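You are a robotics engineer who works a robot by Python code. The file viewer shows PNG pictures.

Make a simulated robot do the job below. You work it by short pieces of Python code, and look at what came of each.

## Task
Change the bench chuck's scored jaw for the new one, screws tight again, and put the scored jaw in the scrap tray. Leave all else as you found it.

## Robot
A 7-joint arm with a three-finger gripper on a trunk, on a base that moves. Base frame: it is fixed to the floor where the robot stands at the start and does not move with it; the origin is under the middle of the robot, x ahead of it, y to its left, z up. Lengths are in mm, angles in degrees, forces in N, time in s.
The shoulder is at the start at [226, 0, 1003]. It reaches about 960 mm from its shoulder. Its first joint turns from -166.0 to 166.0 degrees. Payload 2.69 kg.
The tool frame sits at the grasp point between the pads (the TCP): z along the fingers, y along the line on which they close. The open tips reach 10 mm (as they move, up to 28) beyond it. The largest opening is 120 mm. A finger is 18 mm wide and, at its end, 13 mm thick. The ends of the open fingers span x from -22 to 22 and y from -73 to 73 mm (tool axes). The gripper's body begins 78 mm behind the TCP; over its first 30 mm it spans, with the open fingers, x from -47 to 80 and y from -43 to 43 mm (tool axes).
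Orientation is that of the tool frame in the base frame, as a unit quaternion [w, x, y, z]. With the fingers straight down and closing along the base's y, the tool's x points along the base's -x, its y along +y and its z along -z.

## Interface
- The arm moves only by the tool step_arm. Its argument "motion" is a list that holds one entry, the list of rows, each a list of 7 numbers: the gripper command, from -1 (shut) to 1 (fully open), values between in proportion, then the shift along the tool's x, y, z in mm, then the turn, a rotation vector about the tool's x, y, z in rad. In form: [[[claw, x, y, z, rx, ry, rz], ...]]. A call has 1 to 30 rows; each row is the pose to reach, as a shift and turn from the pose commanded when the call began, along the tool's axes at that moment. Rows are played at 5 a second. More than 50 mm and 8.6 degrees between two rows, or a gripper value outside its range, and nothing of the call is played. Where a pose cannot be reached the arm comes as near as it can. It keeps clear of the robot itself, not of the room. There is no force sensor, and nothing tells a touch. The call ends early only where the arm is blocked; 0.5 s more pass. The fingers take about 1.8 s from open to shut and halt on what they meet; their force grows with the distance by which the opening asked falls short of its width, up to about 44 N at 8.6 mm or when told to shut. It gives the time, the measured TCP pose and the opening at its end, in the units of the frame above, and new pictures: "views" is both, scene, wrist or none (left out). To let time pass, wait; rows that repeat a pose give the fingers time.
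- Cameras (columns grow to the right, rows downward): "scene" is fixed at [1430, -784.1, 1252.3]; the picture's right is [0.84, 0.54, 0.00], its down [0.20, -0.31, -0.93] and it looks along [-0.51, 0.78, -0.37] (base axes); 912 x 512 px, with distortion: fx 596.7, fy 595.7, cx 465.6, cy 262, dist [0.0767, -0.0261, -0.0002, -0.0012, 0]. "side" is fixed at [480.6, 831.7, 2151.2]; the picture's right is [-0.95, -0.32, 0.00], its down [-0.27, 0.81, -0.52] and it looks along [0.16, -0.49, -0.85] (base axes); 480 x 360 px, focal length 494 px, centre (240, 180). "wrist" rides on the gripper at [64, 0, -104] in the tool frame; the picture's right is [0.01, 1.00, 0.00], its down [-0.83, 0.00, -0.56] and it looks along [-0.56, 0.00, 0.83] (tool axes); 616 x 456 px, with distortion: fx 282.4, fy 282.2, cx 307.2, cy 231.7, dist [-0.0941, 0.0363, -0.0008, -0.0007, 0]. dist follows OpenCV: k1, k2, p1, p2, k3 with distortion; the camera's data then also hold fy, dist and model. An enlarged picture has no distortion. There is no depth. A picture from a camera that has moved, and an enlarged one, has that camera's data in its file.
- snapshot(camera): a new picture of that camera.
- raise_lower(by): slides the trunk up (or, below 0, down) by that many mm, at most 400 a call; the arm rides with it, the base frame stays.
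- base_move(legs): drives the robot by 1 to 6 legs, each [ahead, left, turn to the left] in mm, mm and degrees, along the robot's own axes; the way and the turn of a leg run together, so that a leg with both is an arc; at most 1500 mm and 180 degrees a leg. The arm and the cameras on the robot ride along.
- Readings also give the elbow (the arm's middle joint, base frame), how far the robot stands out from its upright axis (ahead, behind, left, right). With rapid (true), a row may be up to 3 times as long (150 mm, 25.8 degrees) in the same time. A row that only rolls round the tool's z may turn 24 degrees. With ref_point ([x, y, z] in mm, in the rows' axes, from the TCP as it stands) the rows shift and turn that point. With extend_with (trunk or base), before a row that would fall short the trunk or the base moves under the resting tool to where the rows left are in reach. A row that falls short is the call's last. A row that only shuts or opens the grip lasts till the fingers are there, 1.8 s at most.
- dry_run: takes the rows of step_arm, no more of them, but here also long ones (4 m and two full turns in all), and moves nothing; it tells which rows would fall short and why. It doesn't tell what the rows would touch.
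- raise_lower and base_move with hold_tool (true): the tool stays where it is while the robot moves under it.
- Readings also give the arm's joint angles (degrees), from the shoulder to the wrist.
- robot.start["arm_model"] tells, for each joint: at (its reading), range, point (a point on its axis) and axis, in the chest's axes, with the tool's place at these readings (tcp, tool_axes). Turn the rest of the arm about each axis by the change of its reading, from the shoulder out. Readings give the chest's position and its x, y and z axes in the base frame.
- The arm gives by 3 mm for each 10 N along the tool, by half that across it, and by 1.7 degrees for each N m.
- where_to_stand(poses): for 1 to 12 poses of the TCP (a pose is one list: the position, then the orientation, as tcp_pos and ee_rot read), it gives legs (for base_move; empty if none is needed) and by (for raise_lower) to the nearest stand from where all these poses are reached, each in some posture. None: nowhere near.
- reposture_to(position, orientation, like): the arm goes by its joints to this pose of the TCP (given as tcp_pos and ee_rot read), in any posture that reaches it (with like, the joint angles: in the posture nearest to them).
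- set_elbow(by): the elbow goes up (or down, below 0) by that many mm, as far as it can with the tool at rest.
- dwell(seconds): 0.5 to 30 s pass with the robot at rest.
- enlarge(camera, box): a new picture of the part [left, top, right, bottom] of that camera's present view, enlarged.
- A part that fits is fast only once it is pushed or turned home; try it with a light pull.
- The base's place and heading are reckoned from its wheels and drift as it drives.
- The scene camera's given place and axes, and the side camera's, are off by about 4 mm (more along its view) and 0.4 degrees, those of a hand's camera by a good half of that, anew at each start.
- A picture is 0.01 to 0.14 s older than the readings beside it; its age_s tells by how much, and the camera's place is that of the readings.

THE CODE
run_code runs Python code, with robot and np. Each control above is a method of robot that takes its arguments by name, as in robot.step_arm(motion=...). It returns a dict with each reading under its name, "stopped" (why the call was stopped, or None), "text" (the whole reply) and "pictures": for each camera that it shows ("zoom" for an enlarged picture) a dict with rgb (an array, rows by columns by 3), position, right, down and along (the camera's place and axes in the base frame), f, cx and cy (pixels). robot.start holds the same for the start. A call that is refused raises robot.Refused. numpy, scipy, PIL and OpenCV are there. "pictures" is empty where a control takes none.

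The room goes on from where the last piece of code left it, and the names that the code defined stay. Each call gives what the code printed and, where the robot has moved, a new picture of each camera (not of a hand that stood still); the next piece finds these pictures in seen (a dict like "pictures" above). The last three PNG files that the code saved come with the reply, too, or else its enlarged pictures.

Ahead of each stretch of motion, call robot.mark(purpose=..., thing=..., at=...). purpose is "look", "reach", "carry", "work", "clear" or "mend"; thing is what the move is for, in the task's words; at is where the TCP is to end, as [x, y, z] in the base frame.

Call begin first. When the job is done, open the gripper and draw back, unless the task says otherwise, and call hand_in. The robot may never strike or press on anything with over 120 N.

Request:
begin()

```text
The code runs in /workdir/runs/start0.
time_s: 0.0
tcp_pos: [524.6, -103.9, 1023.8]
ee_rot: [-0.001, 0.0, 1.0, 0.0]
finger_gap: 119.8
joint angles: [83.0, 103.1, -52.6, 122.9, -56.5, 111.9, -128.9]
elbow: [295.5, -339.3, 1105.4]
trunk travel left (down, up): [-580.0, 33.0]
robot x, y, heading: [2.8, 1.4, -0.2]
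stands out: [575.0, 306.0, 306.0, 411.0]
chest position: [125.6, 0.1, 1003.2]
chest axes: [[1.0, 0.0, 0.0], [0.0, 1.0, 0.0], [0.0, 0.0, 1.0]]
at 0 s; pictures: scene, wrist, side
```

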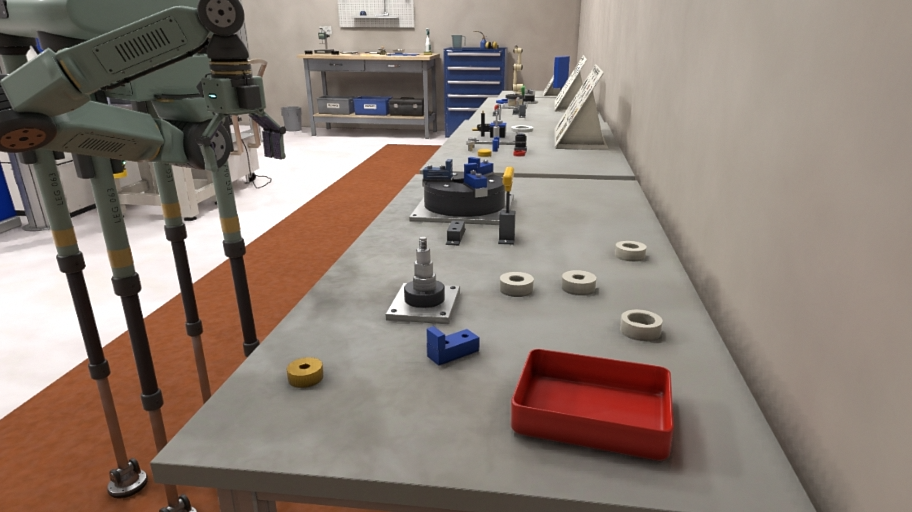

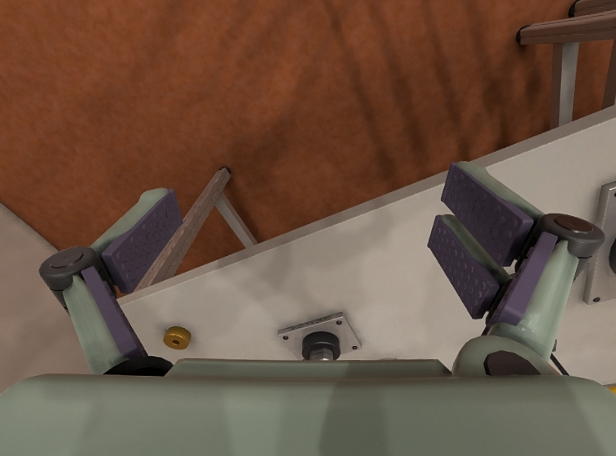

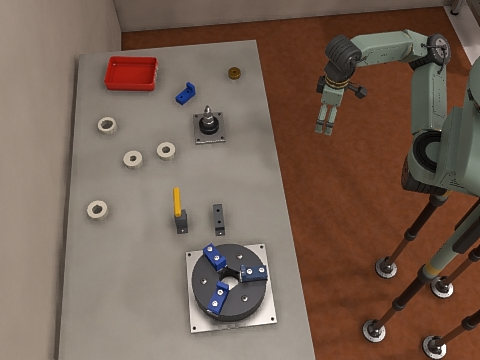

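```python
from PIL import Image
import json
print(robot.start.keys())
print(robot.start['text'])
print(robot.start['arm_model'])
def save(p,name):
    Image.fromarray(np.asarray(p['rgb']).astype(np.uint8)).save(name)
for c,p in robot.start['pictures'].items():
    print(c,{k:v for k,v in p.items() if k!='rgb'})
z1=robot.enlarge(camera='scene',box=[400,140,540,250])['pictures']['zoom']
z2=robot.enlarge(camera='side',box=[170,230,290,340])['pictures']['zoom']
z3=robot.enlarge(camera='side',box=[155,170,245,250])['pictures']['zoom']
for z in (z1,z2,z3): print(z['rgb'].shape,{k:v for k,v in z.items() if k!='rgb'})
save(z1,'a.png');save(z2,'b.png');save(z3,'c.png')
```

```text
dict_keys(['stopped', 'text', 'time_s', 'tcp_pos', 'ee_rot', 'finger_gap', 'joint angles', 'elbow', 'trunk travel left (down, up)', 'robot x, y, heading', 'stands out', 'chest position', 'chest axes', 'pictures', 'arm_model'])
time_s: 0.0
tcp_pos: [524.6, -103.9, 1023.8]
ee_rot: [-0.001, 0.0, 1.0, 0.0]
finger_gap: 119.8
joint angles: [83.0, 103.1, -52.6, 122.9, -56.5, 111.9, -128.9]
elbow: [295.5, -339.3, 1105.4]
trunk travel left (down, up): [-580.0, 33.0]
robot x, y, heading: [2.8, 1.4, -0.2]
stands out: [575.0, 306.0, 306.0, 411.0]
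chest position: [125.6, 0.1, 1003.2]
chest axes: [[1.0, 0.0, 0.0], [0.0, 1.0, 0.0], [0.0, 0.0, 1.0]]
{'at': [83.02, 103.13, -52.57, 122.9, -56.5, 111.91, -128.93], 'range': [[-164.0, 164.0], [-66.0, 124.0], [-147.0, 147.0], [2.0, 147.0], [-164.0, 164.0], [-115.0, 115.0], [-172.0, 172.0]], 'point': [[100.0, 0.0, 100.0], [100.0, 0.0, 0.0], [112.8, -104.4, 24.5], [169.8, -339.8, 102.7], [255.3, -280.8, 163.8], [398.2, -104.3, 255.2], [398.2, -104.3, 185.2]], 'axis': [[0.0, 0.0, -1.0], [-0.9926, -0.1215, 0.0], [0.1183, -0.9666, 0.2272], [-0.6252, 0.1052, 0.7733], [0.5835, 0.7211, 0.3736], [-0.7773, 0.6291, -0.0003], [0.0005, 0.0002, -1.0]], 'slides': [False, False, False, False, False, False, False], 'tcp': [398.3, -104.3, 19.8], 'tool_axes': [[-1.0, 0.001, -0.0005], [0.001, 1.0, 0.0002], [0.0005, 0.0002, -1.0]]}
scene {'position': array([1430. , -784.1, 1252.3]), 'right': array([0.8386, 0.5448, 0.    ]), 'down': array([ 0.2036, -0.3135, -0.9275]), 'along': array([-0.5053,  0.7778, -0.3738]), 'f': 596.7, 'cx': 465.6, 'cy': 262.0, 'fy': 595.7, 'dist': array([ 0.0767, -0.0261, -0.0002, -0.0012,  0.    ]), 'model': 'radial', 'age_s': 0.02}
wrist {'position': array([ 462.3, -104. , 1127.4]), 'right': array([-3.8e-03,  1.0e+00,  3.0e-04]), 'down': array([0.8312, 0.003 , 0.556 ]), 'along': array([ 0.556 ,  0.0023, -0.8312]), 'f': 282.4, 'cx': 307.2, 'cy': 231.7, 'fy': 282.2, 'dist': array([-0.0941,  0.0363, -0.0008, -0.0007,  0.    ]), 'model': 'radial', 'age_s': 0.039}
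side {'position': array([ 480.6,  831.7, 2151.2]), 'right': array([-0.9484, -0.317 ,  0.    ]), 'down': array([-0.271 ,  0.8107, -0.5189]), 'along': array([ 0.1645, -0.4922, -0.8548]), 'f': 494.5, 'cx': 240.0, 'cy': 180.0, 'age_s': 0.033}
(514, 912, 3) {'position': array([1430. , -784.1, 1252.3]), 'right': array([0.8386, 0.5448, 0.    ]), 'down': array([ 0.2036, -0.3135, -0.9275]), 'along': array([-0.5053,  0.7778, -0.3738]), 'f': 2792.4, 'cx': 435.3, 'cy': 570.0, 'age_s': 0.02}
(360, 480, 3) {'position': array([ 480.6,  831.7, 2151.2]), 'right': array([-0.9484, -0.317 ,  0.    ]), 'down': array([-0.271 ,  0.8107, -0.5189]), 'along': array([ 0.1645, -0.4922, -0.8548]), 'f': 1618.5, 'cx': 272.7, 'cy': -163.6, 'age_s': 0.033}
(360, 480, 3) {'position': array([ 480.6,  831.7, 2151.2]), 'right': array([-0.9484, -0.317 ,  0.    ]), 'down': array([-0.271 ,  0.8107, -0.5189]), 'along': array([ 0.1645, -0.4922, -0.8548]), 'f': 2225.5, 'cx': 420.0, 'cy': 45.0, 'age_s': 0.033}
at 0 s; pictures: a.png, b.png, c.png
```

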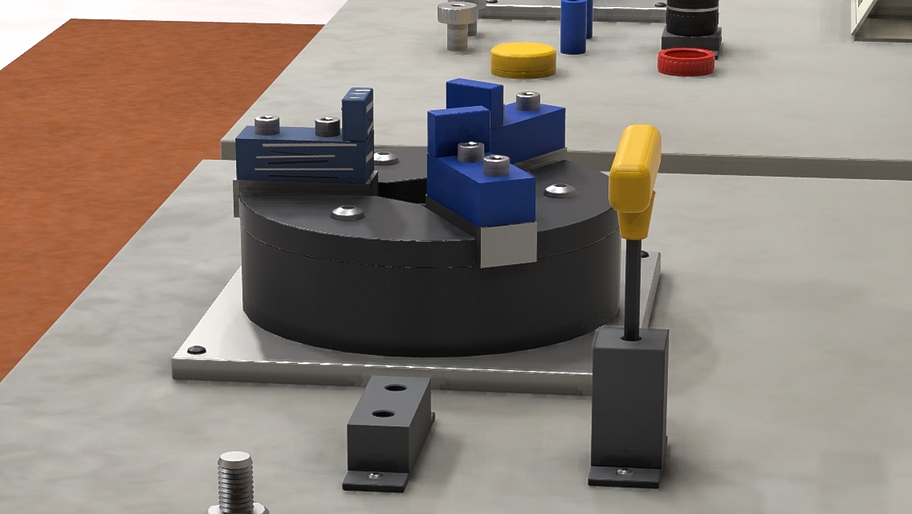

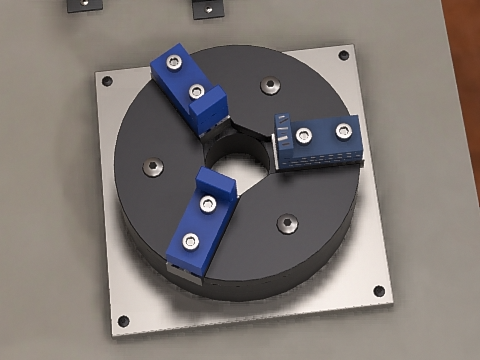

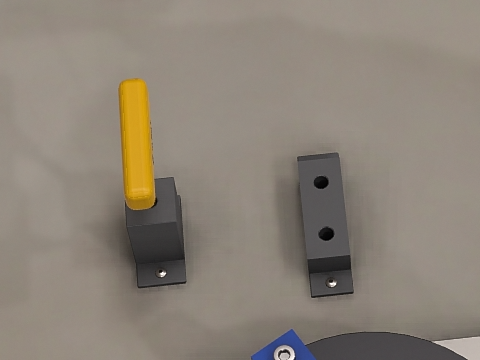

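```python
Z={}
def zoom(cam,box,name):
    z=robot.enlarge(camera=cam,box=box)['pictures']['zoom']
    Z[name]=z; save(z,name+'.png'); print(name,z['rgb'].shape,z['f'],z['cx'],z['cy']); return z
zoom('scene',[412,148,482,198],'s_jaw')
zoom('side',[230,250,280,295],'d_jaw')
zoom('scene',[410,310,500,375],'s_new')
```

```text
s_jaw (514, 912, 3) 6148.7 647.1 1173.1
d_jaw (360, 480, 3) 3956.4 120.0 -560.0
s_new (514, 912, 3) 4725.0 539.8 -380.2
at 0 s; pictures: s_jaw.png, d_jaw.png, s_new.png
```

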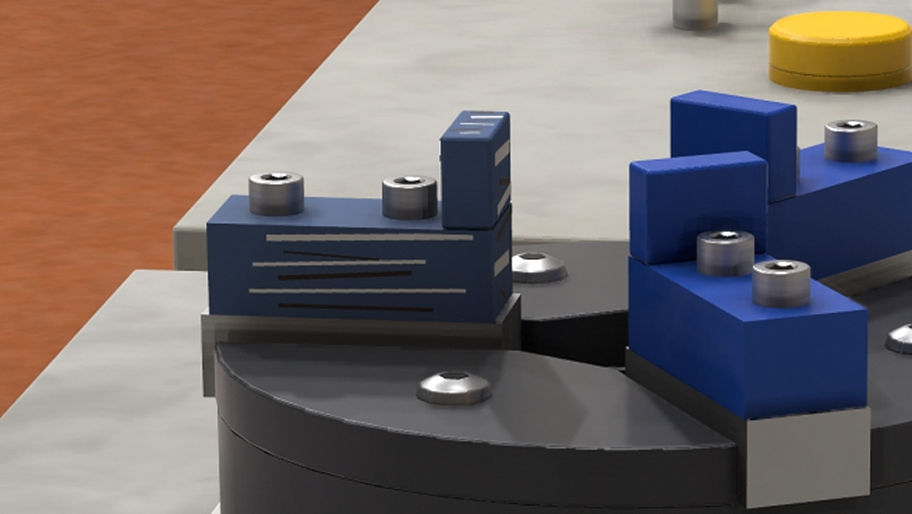

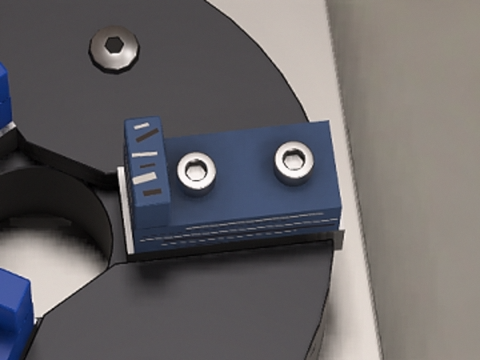

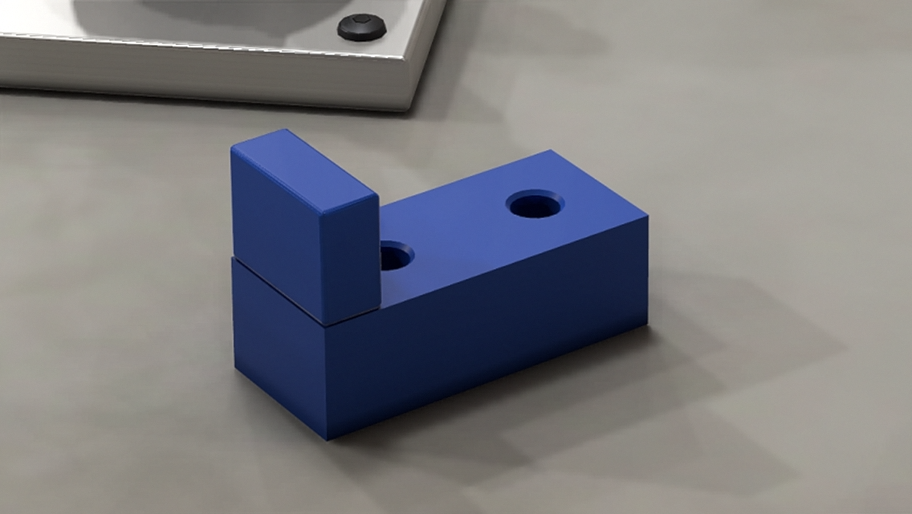

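```python
zoom('scene',[440,158,560,250],'s_key')
zoom('side',[160,70,220,115],'d_new')
zoom('side',[90,40,250,160],'d_tray')
```

```text
s_key (514, 912, 3) 3335.1 263.9 580.9
d_new (360, 480, 3) 3956.4 640.0 880.0
d_tray (360, 480, 3) 1483.6 450.0 420.0
at 0 s; pictures: s_key.png, d_new.png, d_tray.png
```

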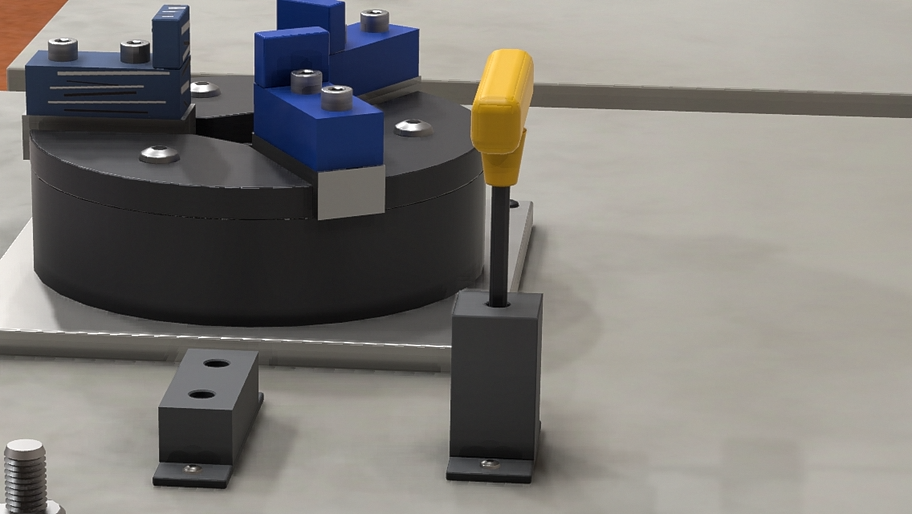

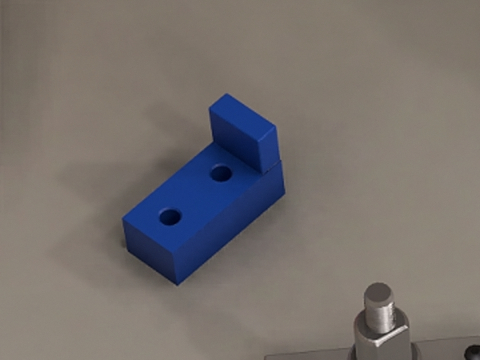

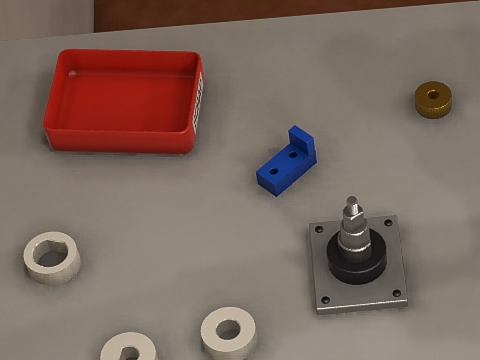

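```python
import cv2
from scipy.spatial.transform import Rotation as Rot
np.set_printoptions(precision=2,suppress=True,linewidth=150)
def camR(p):
    R=np.array([p['right'],p['down'],p['along']],float)
    U,S,Vt=np.linalg.svd(R); return U@Vt
def ray(p,uv):
    fx=p['f']; fy=p.get('fy',fx)
    if 'dist' in p and p['dist'] is not None:
        K=np.array([[fx,0,p['cx']],[0,fy,p['cy']],[0,0,1]])
        n=cv2.undistortPointsIter(np.array([[uv]],float),K,np.array(p['dist'],float),None,None,(3,100,1e-10))[0,0]
    else: n=[(uv[0]-p['cx'])/fx,(uv[1]-p['cy'])/fy]
    d=camR(p).T@np.array([n[0],n[1],1.]); return np.array(p['position'],float),d/np.linalg.norm(d)
def proj(p,X):
    X=np.atleast_2d(np.array(X,float)); c=(X-p['position'])@camR(p).T
    fx=p['f']; fy=p.get('fy',fx)
    K=np.array([[fx,0,p['cx']],[0,fy,p['cy']],[0,0,1]])
    d=np.array(p['dist'],float) if 'dist' in p and p['dist'] is not None else np.zeros(5)
    return cv2.projectPoints(c,np.zeros(3),np.zeros(3),K,d)[0][:,0]
def tri(*obs):
    A=np.zeros((3,3));b=np.zeros(3);rs=[]
    for p,uv in obs:
        o,d=ray(p,uv);M=np.eye(3)-np.outer(d,d);A+=M;b+=M@o;rs.append((o,M))
    X=np.linalg.solve(A,b); return X,np.array([np.linalg.norm(M@(X-o)) for o,M in rs])
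def onz(p,uv,z):
    o,d=ray(p,uv); return o+d*(z-o[2])/d[2]
T=lambda n,a,ua,b,ub: print(n,*tri((Z[a],ua),(Z[b],ub)))
T('screw outer','s_jaw',(276,177),'d_jaw',(294,160))
T('screw inner','s_jaw',(409.5,181),'d_jaw',(196.5,171))
T('jaw corner out -y','s_jaw',(207,223),'d_jaw',(329,121))
T('jaw corner out +y','s_jaw',(231,196),'d_jaw',(339,206))
T('button','s_jaw',(454,375),'d_jaw',(114,45))
T('new hole outer','s_new',(534,203),'d_new',(170,216))
T('new c1','s_new',(648,214),'d_new',(122,218))
T('new c2','s_new',(551,150),'d_new',(174,253))
T('new c1 bottom','s_new',(648,323),'d_new',(127,250))
T('new step a','s_new',(231,148),'d_new',(276,125))
T('new step b','s_new',(322,213),'d_new',(226,93))
Z['a']=z1;Z['b']=z2;Z['c']=z3
T('rack h1','a',(383,413),'c',(321,182))
T('rack h2','a',(395,387),'c',(326,233))
T('rack screw','a',(375,476),'c',(321,182))
T('holder hole','a',(632,338),'c',(149,202))
T('plate corner','a',(197,349),'b',(344,55))
zoom('side',[135,55,175,95],'d_label')
zoom('side',[160,180,200,240],'d_key')
zoom('scene',[490,160,530,250],'s_key2')
```

```text
screw outer [575.54 369.87 928.09] [0.33 0.33]
screw inner [604.47 383.5  928.11] [0.3 0.3]
jaw corner out -y [569.35 350.39 920.15] [0.51 0.51]
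jaw corner out +y [557.29 376.96 919.85] [0.06 0.06]
button [647.97 338.32 897.34] [0.32 0.32]
new hole outer [1029.56 -171.24  846.77] [0.9 0.9]
new c1 [1048.59 -163.72  846.82] [0.8 0.8]
new c2 [1020.72 -152.78  846.36] [1.29 1.29]
new c1 bottom [1049.02 -164.09  825.26] [0.81 0.81]
new step a [ 996.7  -215.97  868.35] [1.28 1.28]
new step b [1023.42 -226.21  868.62] [0.94 0.94]
rack h1 [760.25 202.73 847.98] [0.49 0.49]
rack h2 [744.25 236.82 847.99] [0.24 0.24]
rack screw [765.1  190.06 822.59] [0.22 0.22]
holder hole [851.97 267.24 881.89] [0.1 0.1]
plate corner [603.98 267.62 834.4 ] [0.98 0.98]
d_label (360, 480, 3) 4450.9 1005.0 1125.0
d_key (360, 480, 3) 2967.3 600.0 0.0
s_key2 (514, 912, 3) 3410.4 202.2 582.4
at 0 s; pictures: d_label.png, d_key.png, s_key2.png
```

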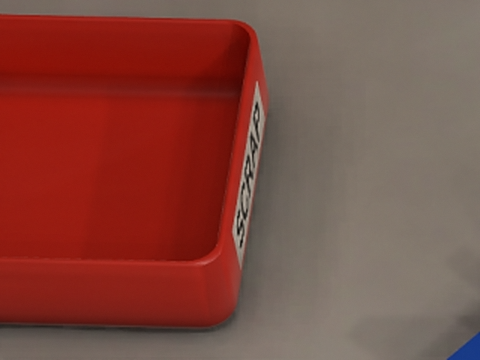

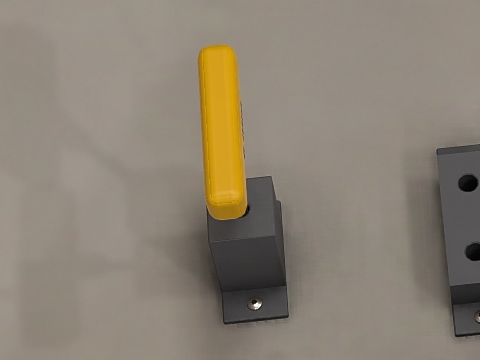

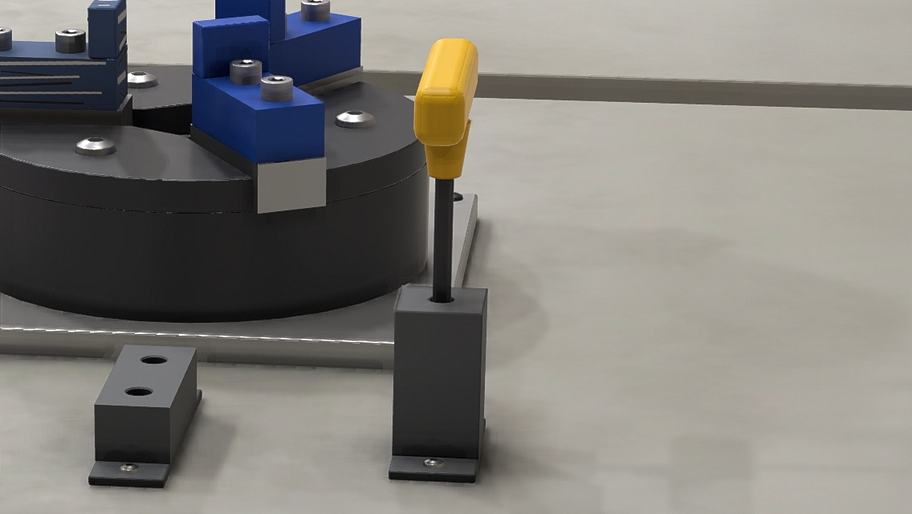

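```python
S=robot.start['pictures']['scene'];D=robot.start['pictures']['side'];W0=robot.start['pictures']['wrist']
for uv in [(152,462),(423,176),(640,180),(815,511)]: print('bench s',onz(S,uv,823))
for uv in [(256,40),(314,359),(80,55),(60,359)]: print('bench d',onz(D,uv,823))
print('tray',tri((S,(531,350)),(Z['d_tray'],(192,133))),tri((S,(671,368)),(Z['d_tray'],(44,130))),tri((S,(513,402)),(Z['d_tray'],(202,53))),tri((S,(672,428)),(Z['d_tray'],(59,50))))
print('arbor top',tri((S,(422.5,238)),(Z['d_new'],(379,293))))
print('key',tri((Z['s_key2'],(437,92)),(Z['d_key'],(216,50))),tri((Z['s_key2'],(455,41)),(Z['d_key'],(227,198))))
zoom('scene',[180,40,310,175],'g1')
zoom('side',[300,30,390,145],'g2')
zoom('wrist',[400,140,616,380],'g3')
```

```text
bench s [ 879.99 -532.94  823.  ]
bench s [367.76 617.4  823.  ]
bench s [926.7  916.86 823.  ]
bench s [1461.3  -234.55  823.  ]
bench d [ 875.62 -541.66  823.  ]
bench d [384.4  518.14 823.  ]
bench d [1471.51 -259.54  823.  ]
bench d [1004.96  725.57  823.  ]
tray (array([1135.15, -181.63,  862.59]), array([2.53, 2.53])) (array([1296.6 , -130.75,  865.07]), array([1.54, 1.54])) (array([1172.58, -298.03,  866.97]), array([2.68, 2.68])) (array([1331.66, -248.25,  868.83]), array([1.03, 1.03]))
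arbor top (array([897.26, -88.43, 940.57]), array([0.87, 0.87]))
key (array([867.32, 232.22, 968.37]), array([0.52, 0.52])) (array([834.23, 302.44, 968.59]), array([0.49, 0.49]))
g1 (514, 912, 3) 2297.8 1290.6 843.3
g2 (360, 480, 3) 1548.1 -88.7 469.6
g3 (456, 616, 3) 503.9 20.0 173.6
at 0 s; pictures: g1.png, g2.png, g3.png
```

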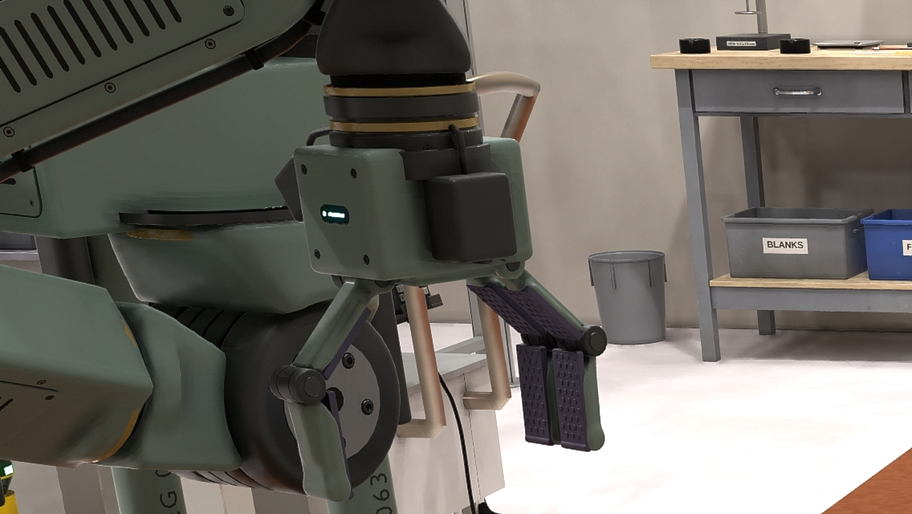

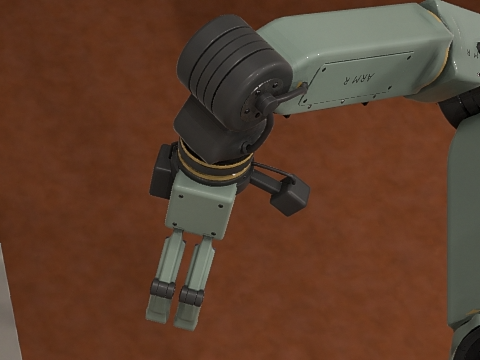

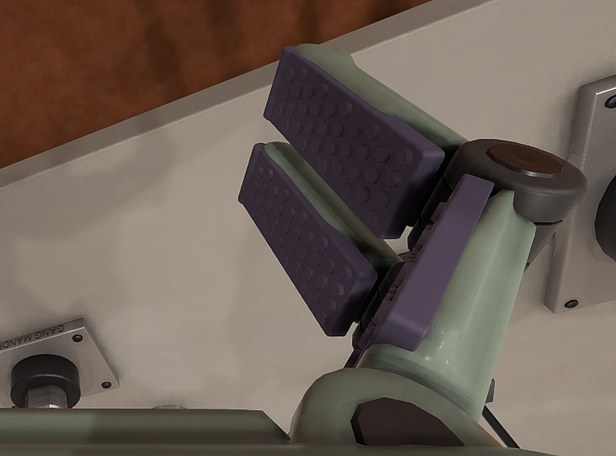

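```python
def q2R(q): return Rot.from_quat([q[1],q[2],q[3],q[0]]).as_matrix()
def R2q(R):
    q=Rot.from_matrix(R).as_quat(); return [float(q[3]),float(q[0]),float(q[1]),float(q[2])]
st=robot.start
P0=np.array(st['tcp_pos']);R0=q2R(st['ee_rot'])
def toolplane(p,uv,P,R,axis,val):
    o,d=ray(p,uv);o=R.T@(o-P);d=R.T@d
    return o+d*(val-o[axis])/d[axis]
for uv in [(284,47),(263,116),(443,152),(400,238),(254,144),(238,200),(379,277),(345,335)]:
    print(uv,toolplane(Z['g3'],uv,P0,R0,1,60))
zoom('wrist',[30,160,230,340],'g4')
zoom('scene',[250,110,295,165],'g5')
zoom('scene',[195,110,240,175],'g6')
print(R0.T@(W0['position']-P0), R0.T@camR(W0).T)
def Rdown(yaw):
    # tool x points along heading yaw (deg), z down
    a=np.radians(yaw);x=np.array([np.cos(a),np.sin(a),0]);z=np.array([0,0,-1.]);return np.array([x,np.cross(z,x),z]).T
poses=[[575,370,1050]+R2q(Rdown(205)),[604,383,1080]+R2q(Rdown(25)),[852,267,1060]+R2q(Rdown(115)),[752,220,870]+R2q(Rdown(205)),[1022,-190,850]+R2q(Rdown(248)),[1220,-215,860]+R2q(Rdown(205)),[1220,-215,980]+R2q(Rdown(205))]
r=robot.where_to_stand(poses=poses);print(r['text'])
```

```text
(284, 47) [22.81 60.    7.47]
(263, 116) [ 5.3  60.    7.45]
(443, 152) [ 25.45  60.   -42.51]
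(400, 238) [ 10.03  60.   -43.23]
(254, 144) [-2.82 60.    7.66]
(238, 200) [-20.3   60.     7.13]
(379, 277) [  1.58  60.   -43.37]
(345, 335) [-13.62  60.   -43.09]
g4 (456, 616, 3) 671.7 750.9 180.5
g5 (514, 912, 3) 5618.0 2251.9 1417.4
g6 (514, 912, 3) 4772.8 2407.9 1199.0
[  62.51   -0.1  -103.48] [[ 0.   -0.83 -0.56]
 [ 1.    0.    0.  ]
 [-0.   -0.56  0.83]]
legs: [[450.0, -75.0, 0.0]]
by: 0.0
at 0 s; pictures: scene, wrist, side, g4.png, g5.png, g6.png
```

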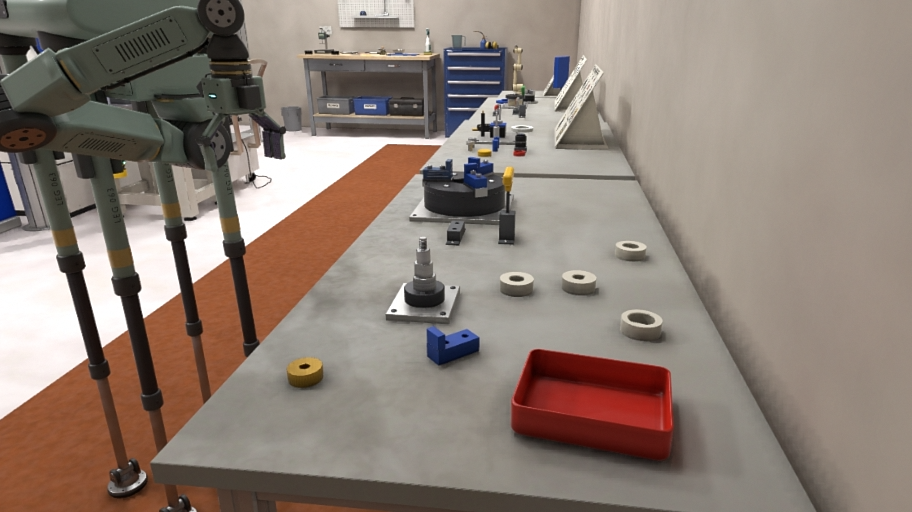

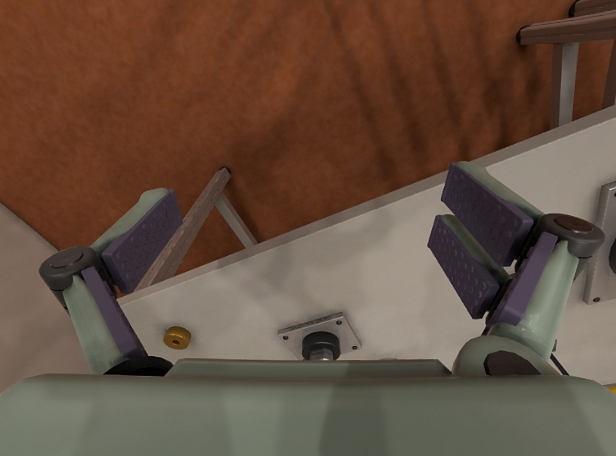

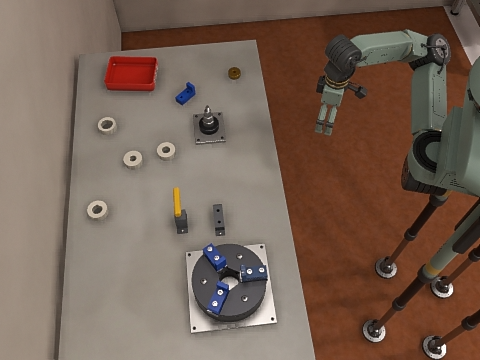

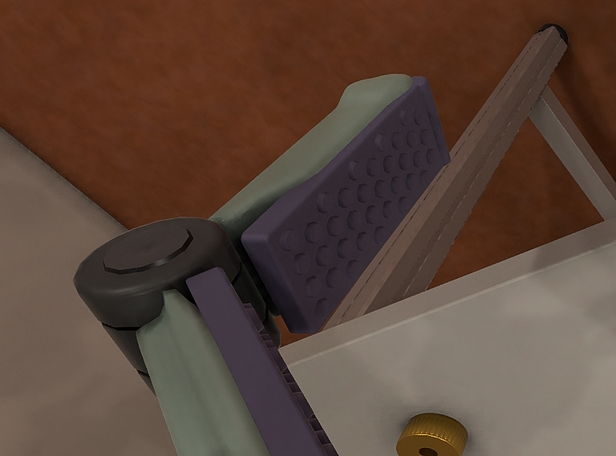

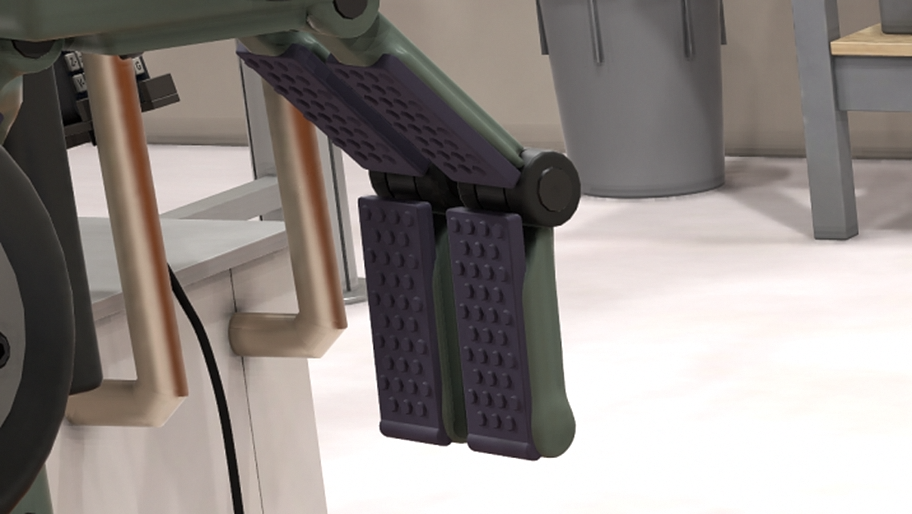

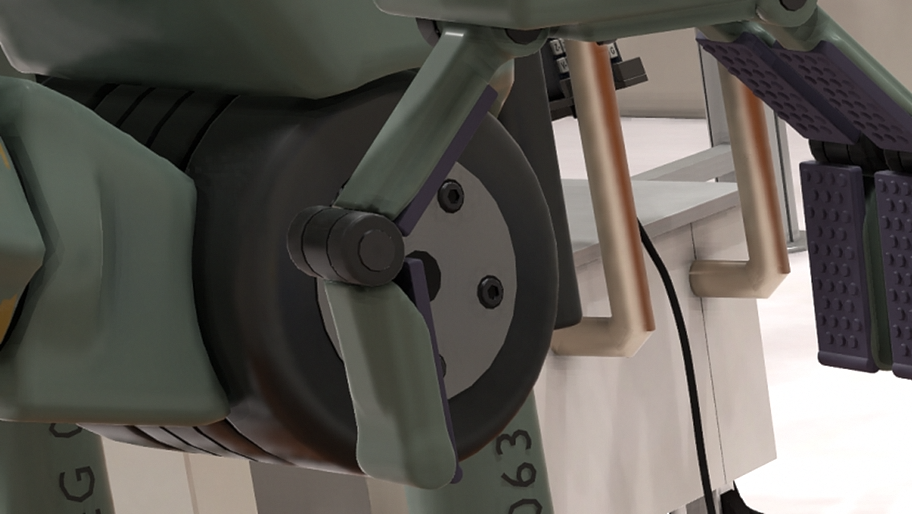

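```python
th=np.radians(24.5)
U=np.array([np.cos(th),np.sin(th),0]);V=np.array([-np.sin(th),np.cos(th),0]);UP=np.array([0,0,1.])
org=214*U-375*V
Vm=np.array([[np.sin(th),-(1-np.cos(th))],[1-np.cos(th),np.sin(th)]])/th
al=np.linalg.solve(Vm,org[:2]);print(org,al)
end=org+524*U-104*V+1024*UP
robot.mark(purpose='reach',thing='hex key',at=[float(v) for v in end])
r=robot.base_move(legs=[[float(al[0]),float(al[1]),24.5]])
print(r['text'])
```

```text
[ 350.24 -252.49    0.  ] [ 290.91 -323.51]
time_s: 3.1
tcp_pos: [867.0, -132.1, 1023.7]
ee_rot: [0.0, -0.207, 0.978, 0.0]
finger_gap: 119.8
joint angles: [83.0, 103.1, -52.6, 122.9, -56.5, 111.9, -128.9]
elbow: [754.0, -441.0, 1104.6]
trunk travel left (down, up): [-580.0, 33.0]
robot x, y, heading: [344.3, -248.6, 24.1]
stands out: [575.0, 306.0, 306.0, 410.0]
chest position: [460.5, -198.0, 1003.0]
chest axes: [[0.914, 0.4058, 0.0004], [-0.4058, 0.914, -0.0005], [-0.0006, 0.0003, 1.0]]
at 3 s; pictures: scene, wrist, side
```

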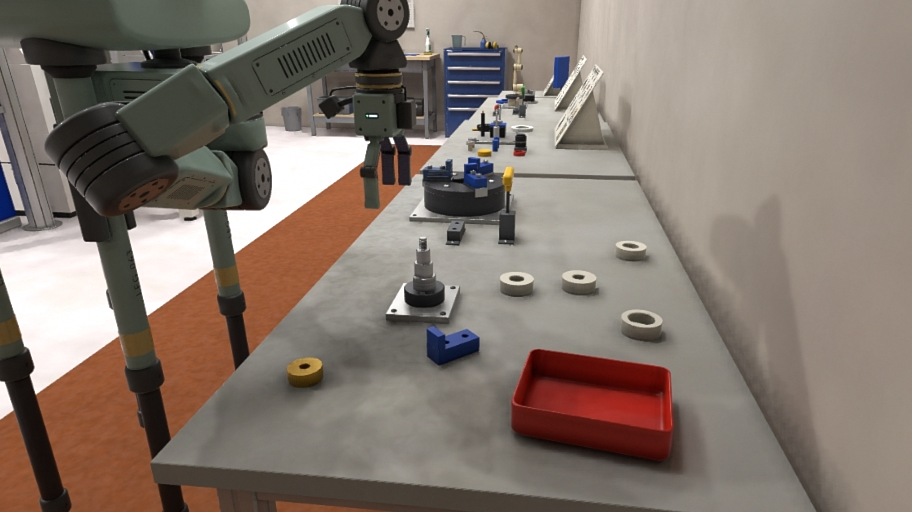

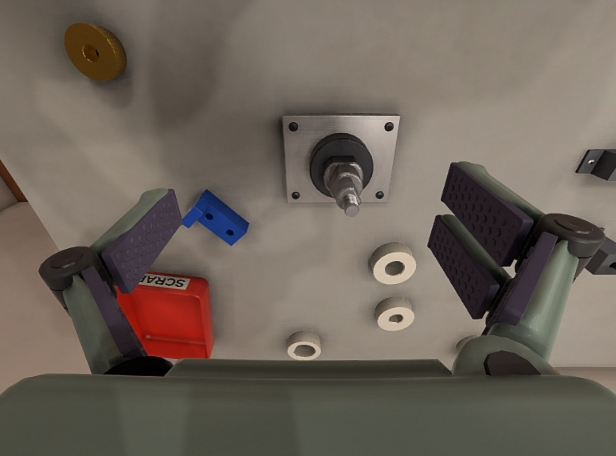

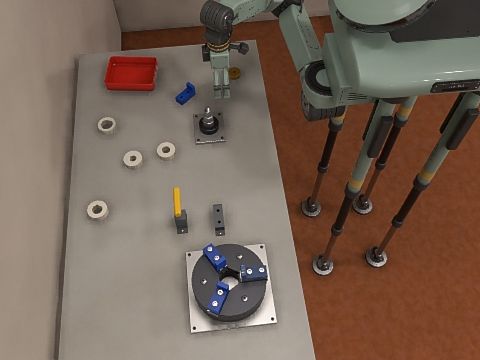

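```python
from scipy.spatial.transform import Slerp
Pc=np.array(r['tcp_pos'],float);Rc=q2R(r['ee_rot']);Gc=1.0
LOG=[]
def yawof(R): return np.degrees(np.arctan2(R[1,0],R[0,0]))%360
def rows_of(poses):
    out=[]
    for P,R,g in poses:
        d=Rc.T@(np.array(P)-Pc);w=Rot.from_matrix(Rc.T@R).as_rotvec()
        out.append([float(g)]+[float(x) for x in d]+[float(x) for x in w])
    return out
def report(r):
    Pm=np.array(r['tcp_pos']);Rm=q2R(r['ee_rot'])
    e=np.degrees(Rot.from_matrix(Rm@Rc.T).as_rotvec())
    print('t',r['time_s'],'tcp',Pm,'err',Pm-Pc,'roterr',e,'yaw %.1f'%yawof(Rm),'gap',r['finger_gap'],'q',r['joint angles'],'stop',r['stopped'])
def play(poses,views=None,quiet=False,**kw):
    global Pc,Rc,Gc,last
    for i in range(0,len(poses),30):
        ch=poses[i:i+30]
        a=dict(motion=[rows_of(ch)],**kw)
        if views and i+30>=len(poses): a['views']=views
        r=robot.step_arm(**a); last=r
        Pc=np.array(ch[-1][0],float);Rc=np.array(ch[-1][1]);Gc=ch[-1][2]
        LOG.append((Pc.copy(),Rc.copy(),{k:v for k,v in r.items() if k!='pictures'}))
        if r['stopped']:
            print('STOPPED',r['text']);break
    if not quiet: report(r)
    return r
def path(wps,v=42.,w=7.5,blend=25.,ease=2.0,start=None):
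    """wps: (P,R,g[,v]); corners rounded; returns one pose per row"""
    s0=start or (Pc,Rc,Gc)
    pts=[np.array(s0[0],float)]+[np.array(x[0],float) for x in wps]
    Rs=[s0[1]]+[x[1] for x in wps];gs=[s0[2]]+[x[2] for x in wps]
    vs=[x[3] if len(x)>3 else v for x in wps]
    n=len(wps);N=200
    t=np.linspace(0,n,n*N+1);idx=np.minimum(t.astype(int),n-1);fr=t-idx
    P=np.array([pts[i]*(1-f)+pts[i+1]*f for i,f in zip(idx,fr)])
    L=[np.linalg.norm(pts[i+1]-pts[i]) for i in range(n)]
    for k in range(1,n):
        b=min(blend,L[k-1]*.5,L[k]*.5)
        if b<0.5: continue
        t0=k-b/L[k-1];t1=k+b/L[k]
        A=pts[k]+(pts[k-1]-pts[k])*b/L[k-1];B=pts[k]+(pts[k+1]-pts[k])*b/L[k]
        m=(t>t0)&(t<t1);s=np.where(t[m]<k,(t[m]-t0)/(k-t0)*.5,.5+(t[m]-k)/(t1-k)*.5)[:,None]
        P[m]=(1-s)**2*A+2*s*(1-s)*pts[k]+s**2*B
    sl=Slerp(np.arange(n+1),Rot.from_matrix(Rs));RR=sl(t)
    G=np.interp(t,np.arange(n+1),gs)
    c=np.maximum(np.linalg.norm(np.diff(P,axis=0),axis=1)/np.array(vs)[idx[:-1]],np.degrees((RR[:-1].inv()*RR[1:]).magnitude())/w)
    c=np.maximum(c,np.abs(np.diff(G))/0.25)+1e-9
    C=np.r_[0,np.cumsum(c)];tot=C[-1]
    e=min(ease,max(tot,1e-3));M=max(1,int(np.ceil(tot+e)));e=min(e,M/2)
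    def prof(x):
        vv=tot/(M-e)
        if x<e: return vv*x*x/(2*e)
        if x>M-e: return tot-vv*(M-x)**2/(2*e)
        return vv*(x-e/2)
    out=[]
    for k in range(1,M+1):
        tt=np.interp(prof(k),C,t) if k<M else n
        out.append((np.array([np.interp(tt,t,P[:,j]) for j in range(3)]),sl(tt).as_matrix(),float(np.interp(tt,t,G))))
    return out
def dry(poses):
    k=max(1,int(np.ceil(len(poses)/30)));ps=poses[::-1][::k][::-1]
    print(robot.dry_run(motion=[rows_of(ps)])['text'])
def mark(p,thing,at): robot.mark(purpose=p,thing=thing,at=[float(x) for x in at])
def g_of(gap): return gap/60.-1
WP1=(Pc.copy(),Rc.copy())
zoom('wrist',[170,175,270,255],'w1_new')
zoom('wrist',[270,105,410,225],'w1_arb')
zoom('scene',[375,228,475,328],'s_arb')
```

```text
w1_new (456, 616, 3) 1572.0 802.2 322.8
w1_arb (456, 616, 3) 1039.5 182.5 480.1
s_arb (514, 912, 3) 3064.4 663.8 174.7
at 3 s; pictures: w1_new.png, w1_arb.png, s_arb.png
```

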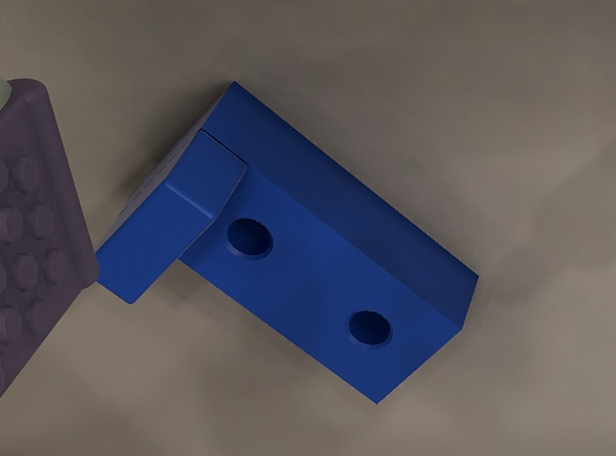

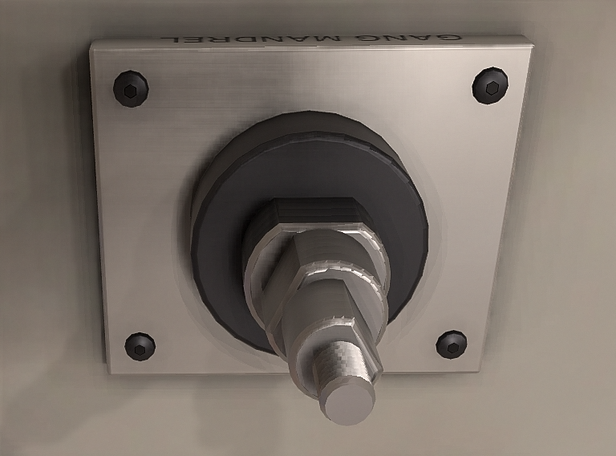

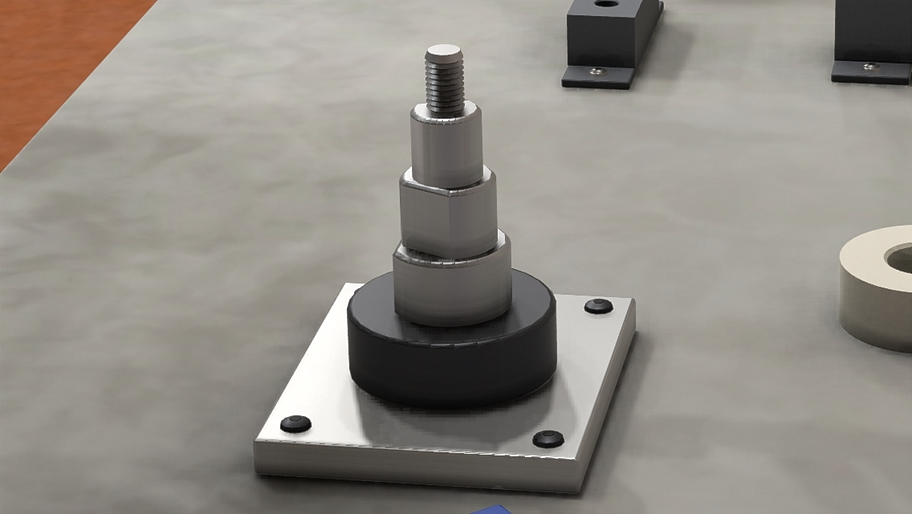

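```python
zoom('side',[180,100,240,150],'d_arb')
zoom('scene',[425,210,535,255],'s_rack')
zoom('side',[200,198,240,242],'d_rack')
```

```text
d_arb (360, 480, 3) 3560.7 456.0 576.0
s_rack (514, 912, 3) 4949.1 336.7 501.7
d_rack (360, 480, 3) 4046.3 403.6 -147.3
at 3 s; pictures: d_arb.png, s_rack.png, d_rack.png
```

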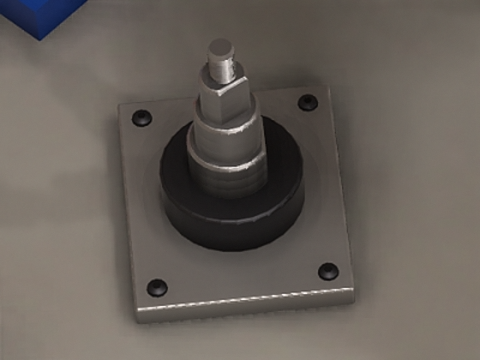

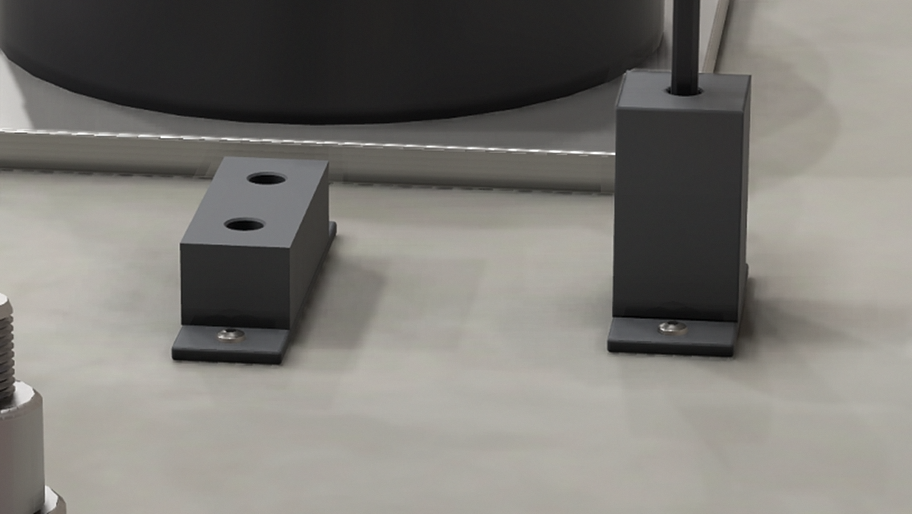

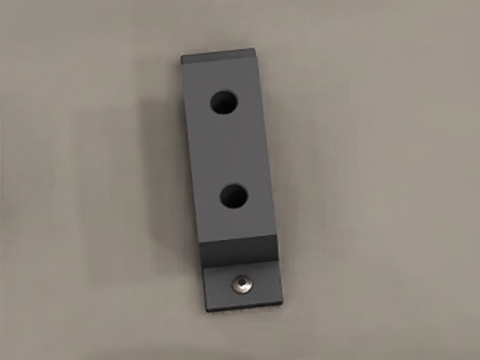

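```python
OBS=[]
def ob(pt,**k):
    for n,uv in k.items(): OBS.append((pt,n,tuple(uv)))
ob('arb_a',s_arb=(295.5,420),d_arb=(308,101),w1_arb=(130,89))
ob('arb_b',s_arb=(548,435),d_arb=(142,117),w1_arb=(139,348))
ob('arb_c',s_arb=(598,303),d_arb=(156,287),w1_arb=(452,346))
ob('arb_d',d_arb=(328,270.5),w1_arb=(490,86))
ob('arb_top',s_arb=(444,50),d_arb=(221.5,49),w1_arb=(349,404))
ob('new_h_out',s_new=(534,203),d_new=(170,216.5),w1_new=(370,329.5))
ob('new_h_in',d_new=(221,173),w1_new=(249.5,239))
ob('new_c1',s_new=(648.5,214),d_new=(122,218),w1_new=(377,404))
ob('new_c2',s_new=(551,150),d_new=(174,253),w1_new=(462,328))
ob('new_c1b',s_new=(648,323),d_new=(127,250))
ob('new_c2b',d_new=(178,286),w1_new=(479,276))
ob('new_c3b',s_new=(235,367),d_new=(285,193),w1_new=(234,81))
ob('rack1',s_rack=(244.5,224),d_rack=(224,102))
ob('rack2',s_rack=(266,178),d_rack=(233.5,196))
ob('scr_out',s_jaw=(276,177),d_jaw=(294,160))
ob('scr_in',s_jaw=(409.5,181),d_jaw=(196.5,171))
ob('button',s_jaw=(454,375),d_jaw=(114,45))
ob('old_c1',s_jaw=(207,223),d_jaw=(329,121))
ob('old_c2',s_jaw=(231,196),d_jaw=(339,206))
for pt in sorted(set(o[0] for o in OBS)):
    f=[(Z[n],uv) for p,n,uv in OBS if p==pt and n[0]!='w'];w=[(Z[n],uv) for p,n,uv in OBS if p==pt and n[0]=='w']
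    if len(f)>1:
        X,e=tri(*f);print(pt,X,e,[onz(p,uv,X[2])-X for p,uv in w])
print(Rc.T@(Z['w1_new']['position']-Pc),Rc.T@camR(Z['w1_new']).T)
Rk=Rdown(115.2)
pp=path([(np.array([852,267,1040]),Rk,g_of(60))])
print(len(pp));dry(pp)
```

```text
arb_a [ 883.01 -148.88  837.88] [1.42 1.42] [array([-6.3 ,  6.52,  0.  ])]
arb_b [ 953.23 -115.62  837.93] [1.02 1.02] [array([-6.75,  5.14,  0.  ])]
arb_c [911.74 -26.94 837.25] [0.52 0.52] [array([-4.99,  4.42,  0.  ])]
arb_top [896.93 -87.58 940.71] [1.04 1.04] [array([-5.24,  4.77,  0.  ])]
button [647.97 338.32 897.34] [0.32 0.32] []
new_c1 [1048.63 -163.7   846.82] [0.84 0.84] [array([-9.96,  5.72,  0.  ])]
new_c1b [1049.02 -164.09  825.26] [0.81 0.81] []
new_c2 [1020.72 -152.78  846.36] [1.29 1.29] [array([-9.01,  5.97,  0.  ])]
new_c3b [ 996.07 -215.76  825.1 ] [1.31 1.31] [array([-9.52,  7.56,  0.  ])]
new_h_out [1029.48 -171.07  846.67] [0.88 0.88] [array([-9.54,  6.31,  0.  ])]
old_c1 [569.35 350.39 920.15] [0.51 0.51] []
old_c2 [557.29 376.96 919.85] [0.06 0.06] []
rack1 [760.22 202.76 847.83] [0.62 0.62] []
rack2 [743.98 237.24 847.67] [0.41 0.41] []
scr_in [604.47 383.5  928.11] [0.3 0.3] []
scr_out [575.54 369.87 928.09] [0.33 0.33] []
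[  63.16    0.64 -102.9 ] [[ 0.   -0.83 -0.56]
 [ 1.    0.    0.  ]
 [ 0.   -0.56  0.83]]
14
every row is in reach
at 3 s; pictures: scene, wrist, side
```

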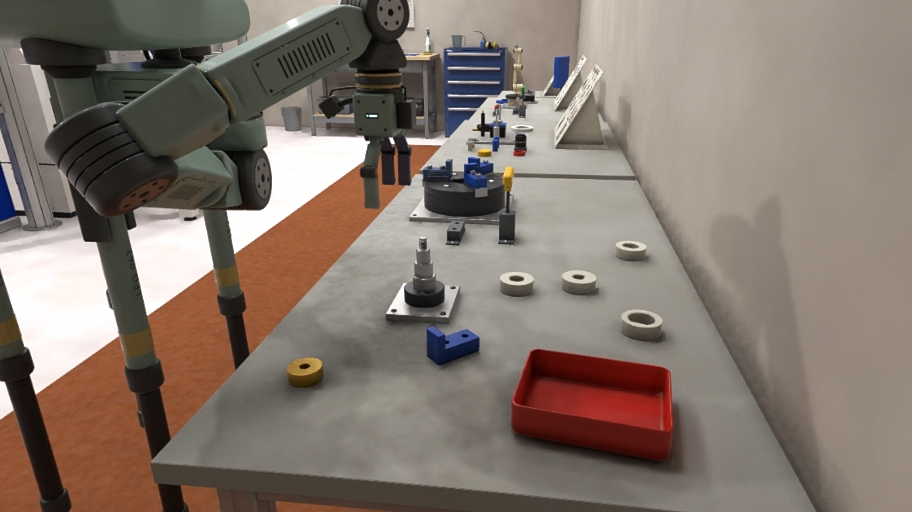

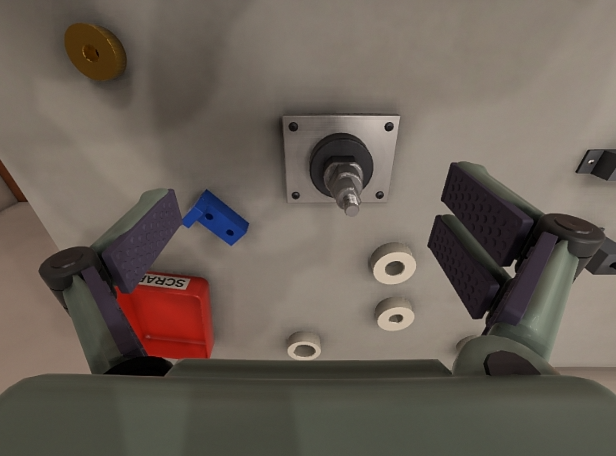

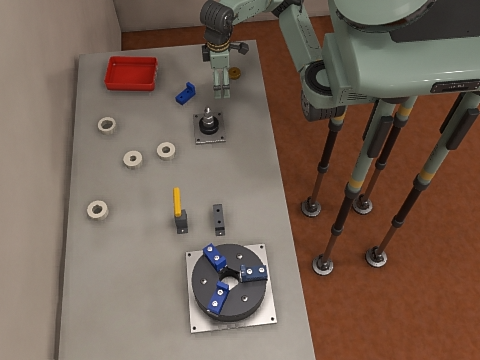

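```python
Pk=np.array([846,272,1022.])
mark('reach','hex key',Pk)
r=play(path([(Pk,Rk,g_of(56))]),views='both')
WP={'w1':WP1}
WP['w2']=(Pc.copy(),Rc.copy())
print(r['elbow'],Rc.T@(r['pictures']['wrist']['position']-Pc))
zoom('wrist',[200,100,420,330],'w2_key')
zoom('scene',[455,80,565,245],'s2_key')
```

```text
t 6.9 tcp [ 847.3  271.9 1021.6] err [ 1.3 -0.1 -0.4] roterr [ 0.04 -0.16  0.12] yaw 115.3 gap 55.8 q [16.0, 116.2, -79.5, 85.1, -64.3, 101.6, -17.1] stop None
[863.9, -78.0, 1170.4] [  63.53    0.5  -101.9 ]
w2_key (456, 616, 3) 542.6 301.9 261.3
s2_key (514, 912, 3) 1869.0 317.2 566.9
at 7 s; pictures: scene, wrist, side, w2_key.png, s2_key.png
```

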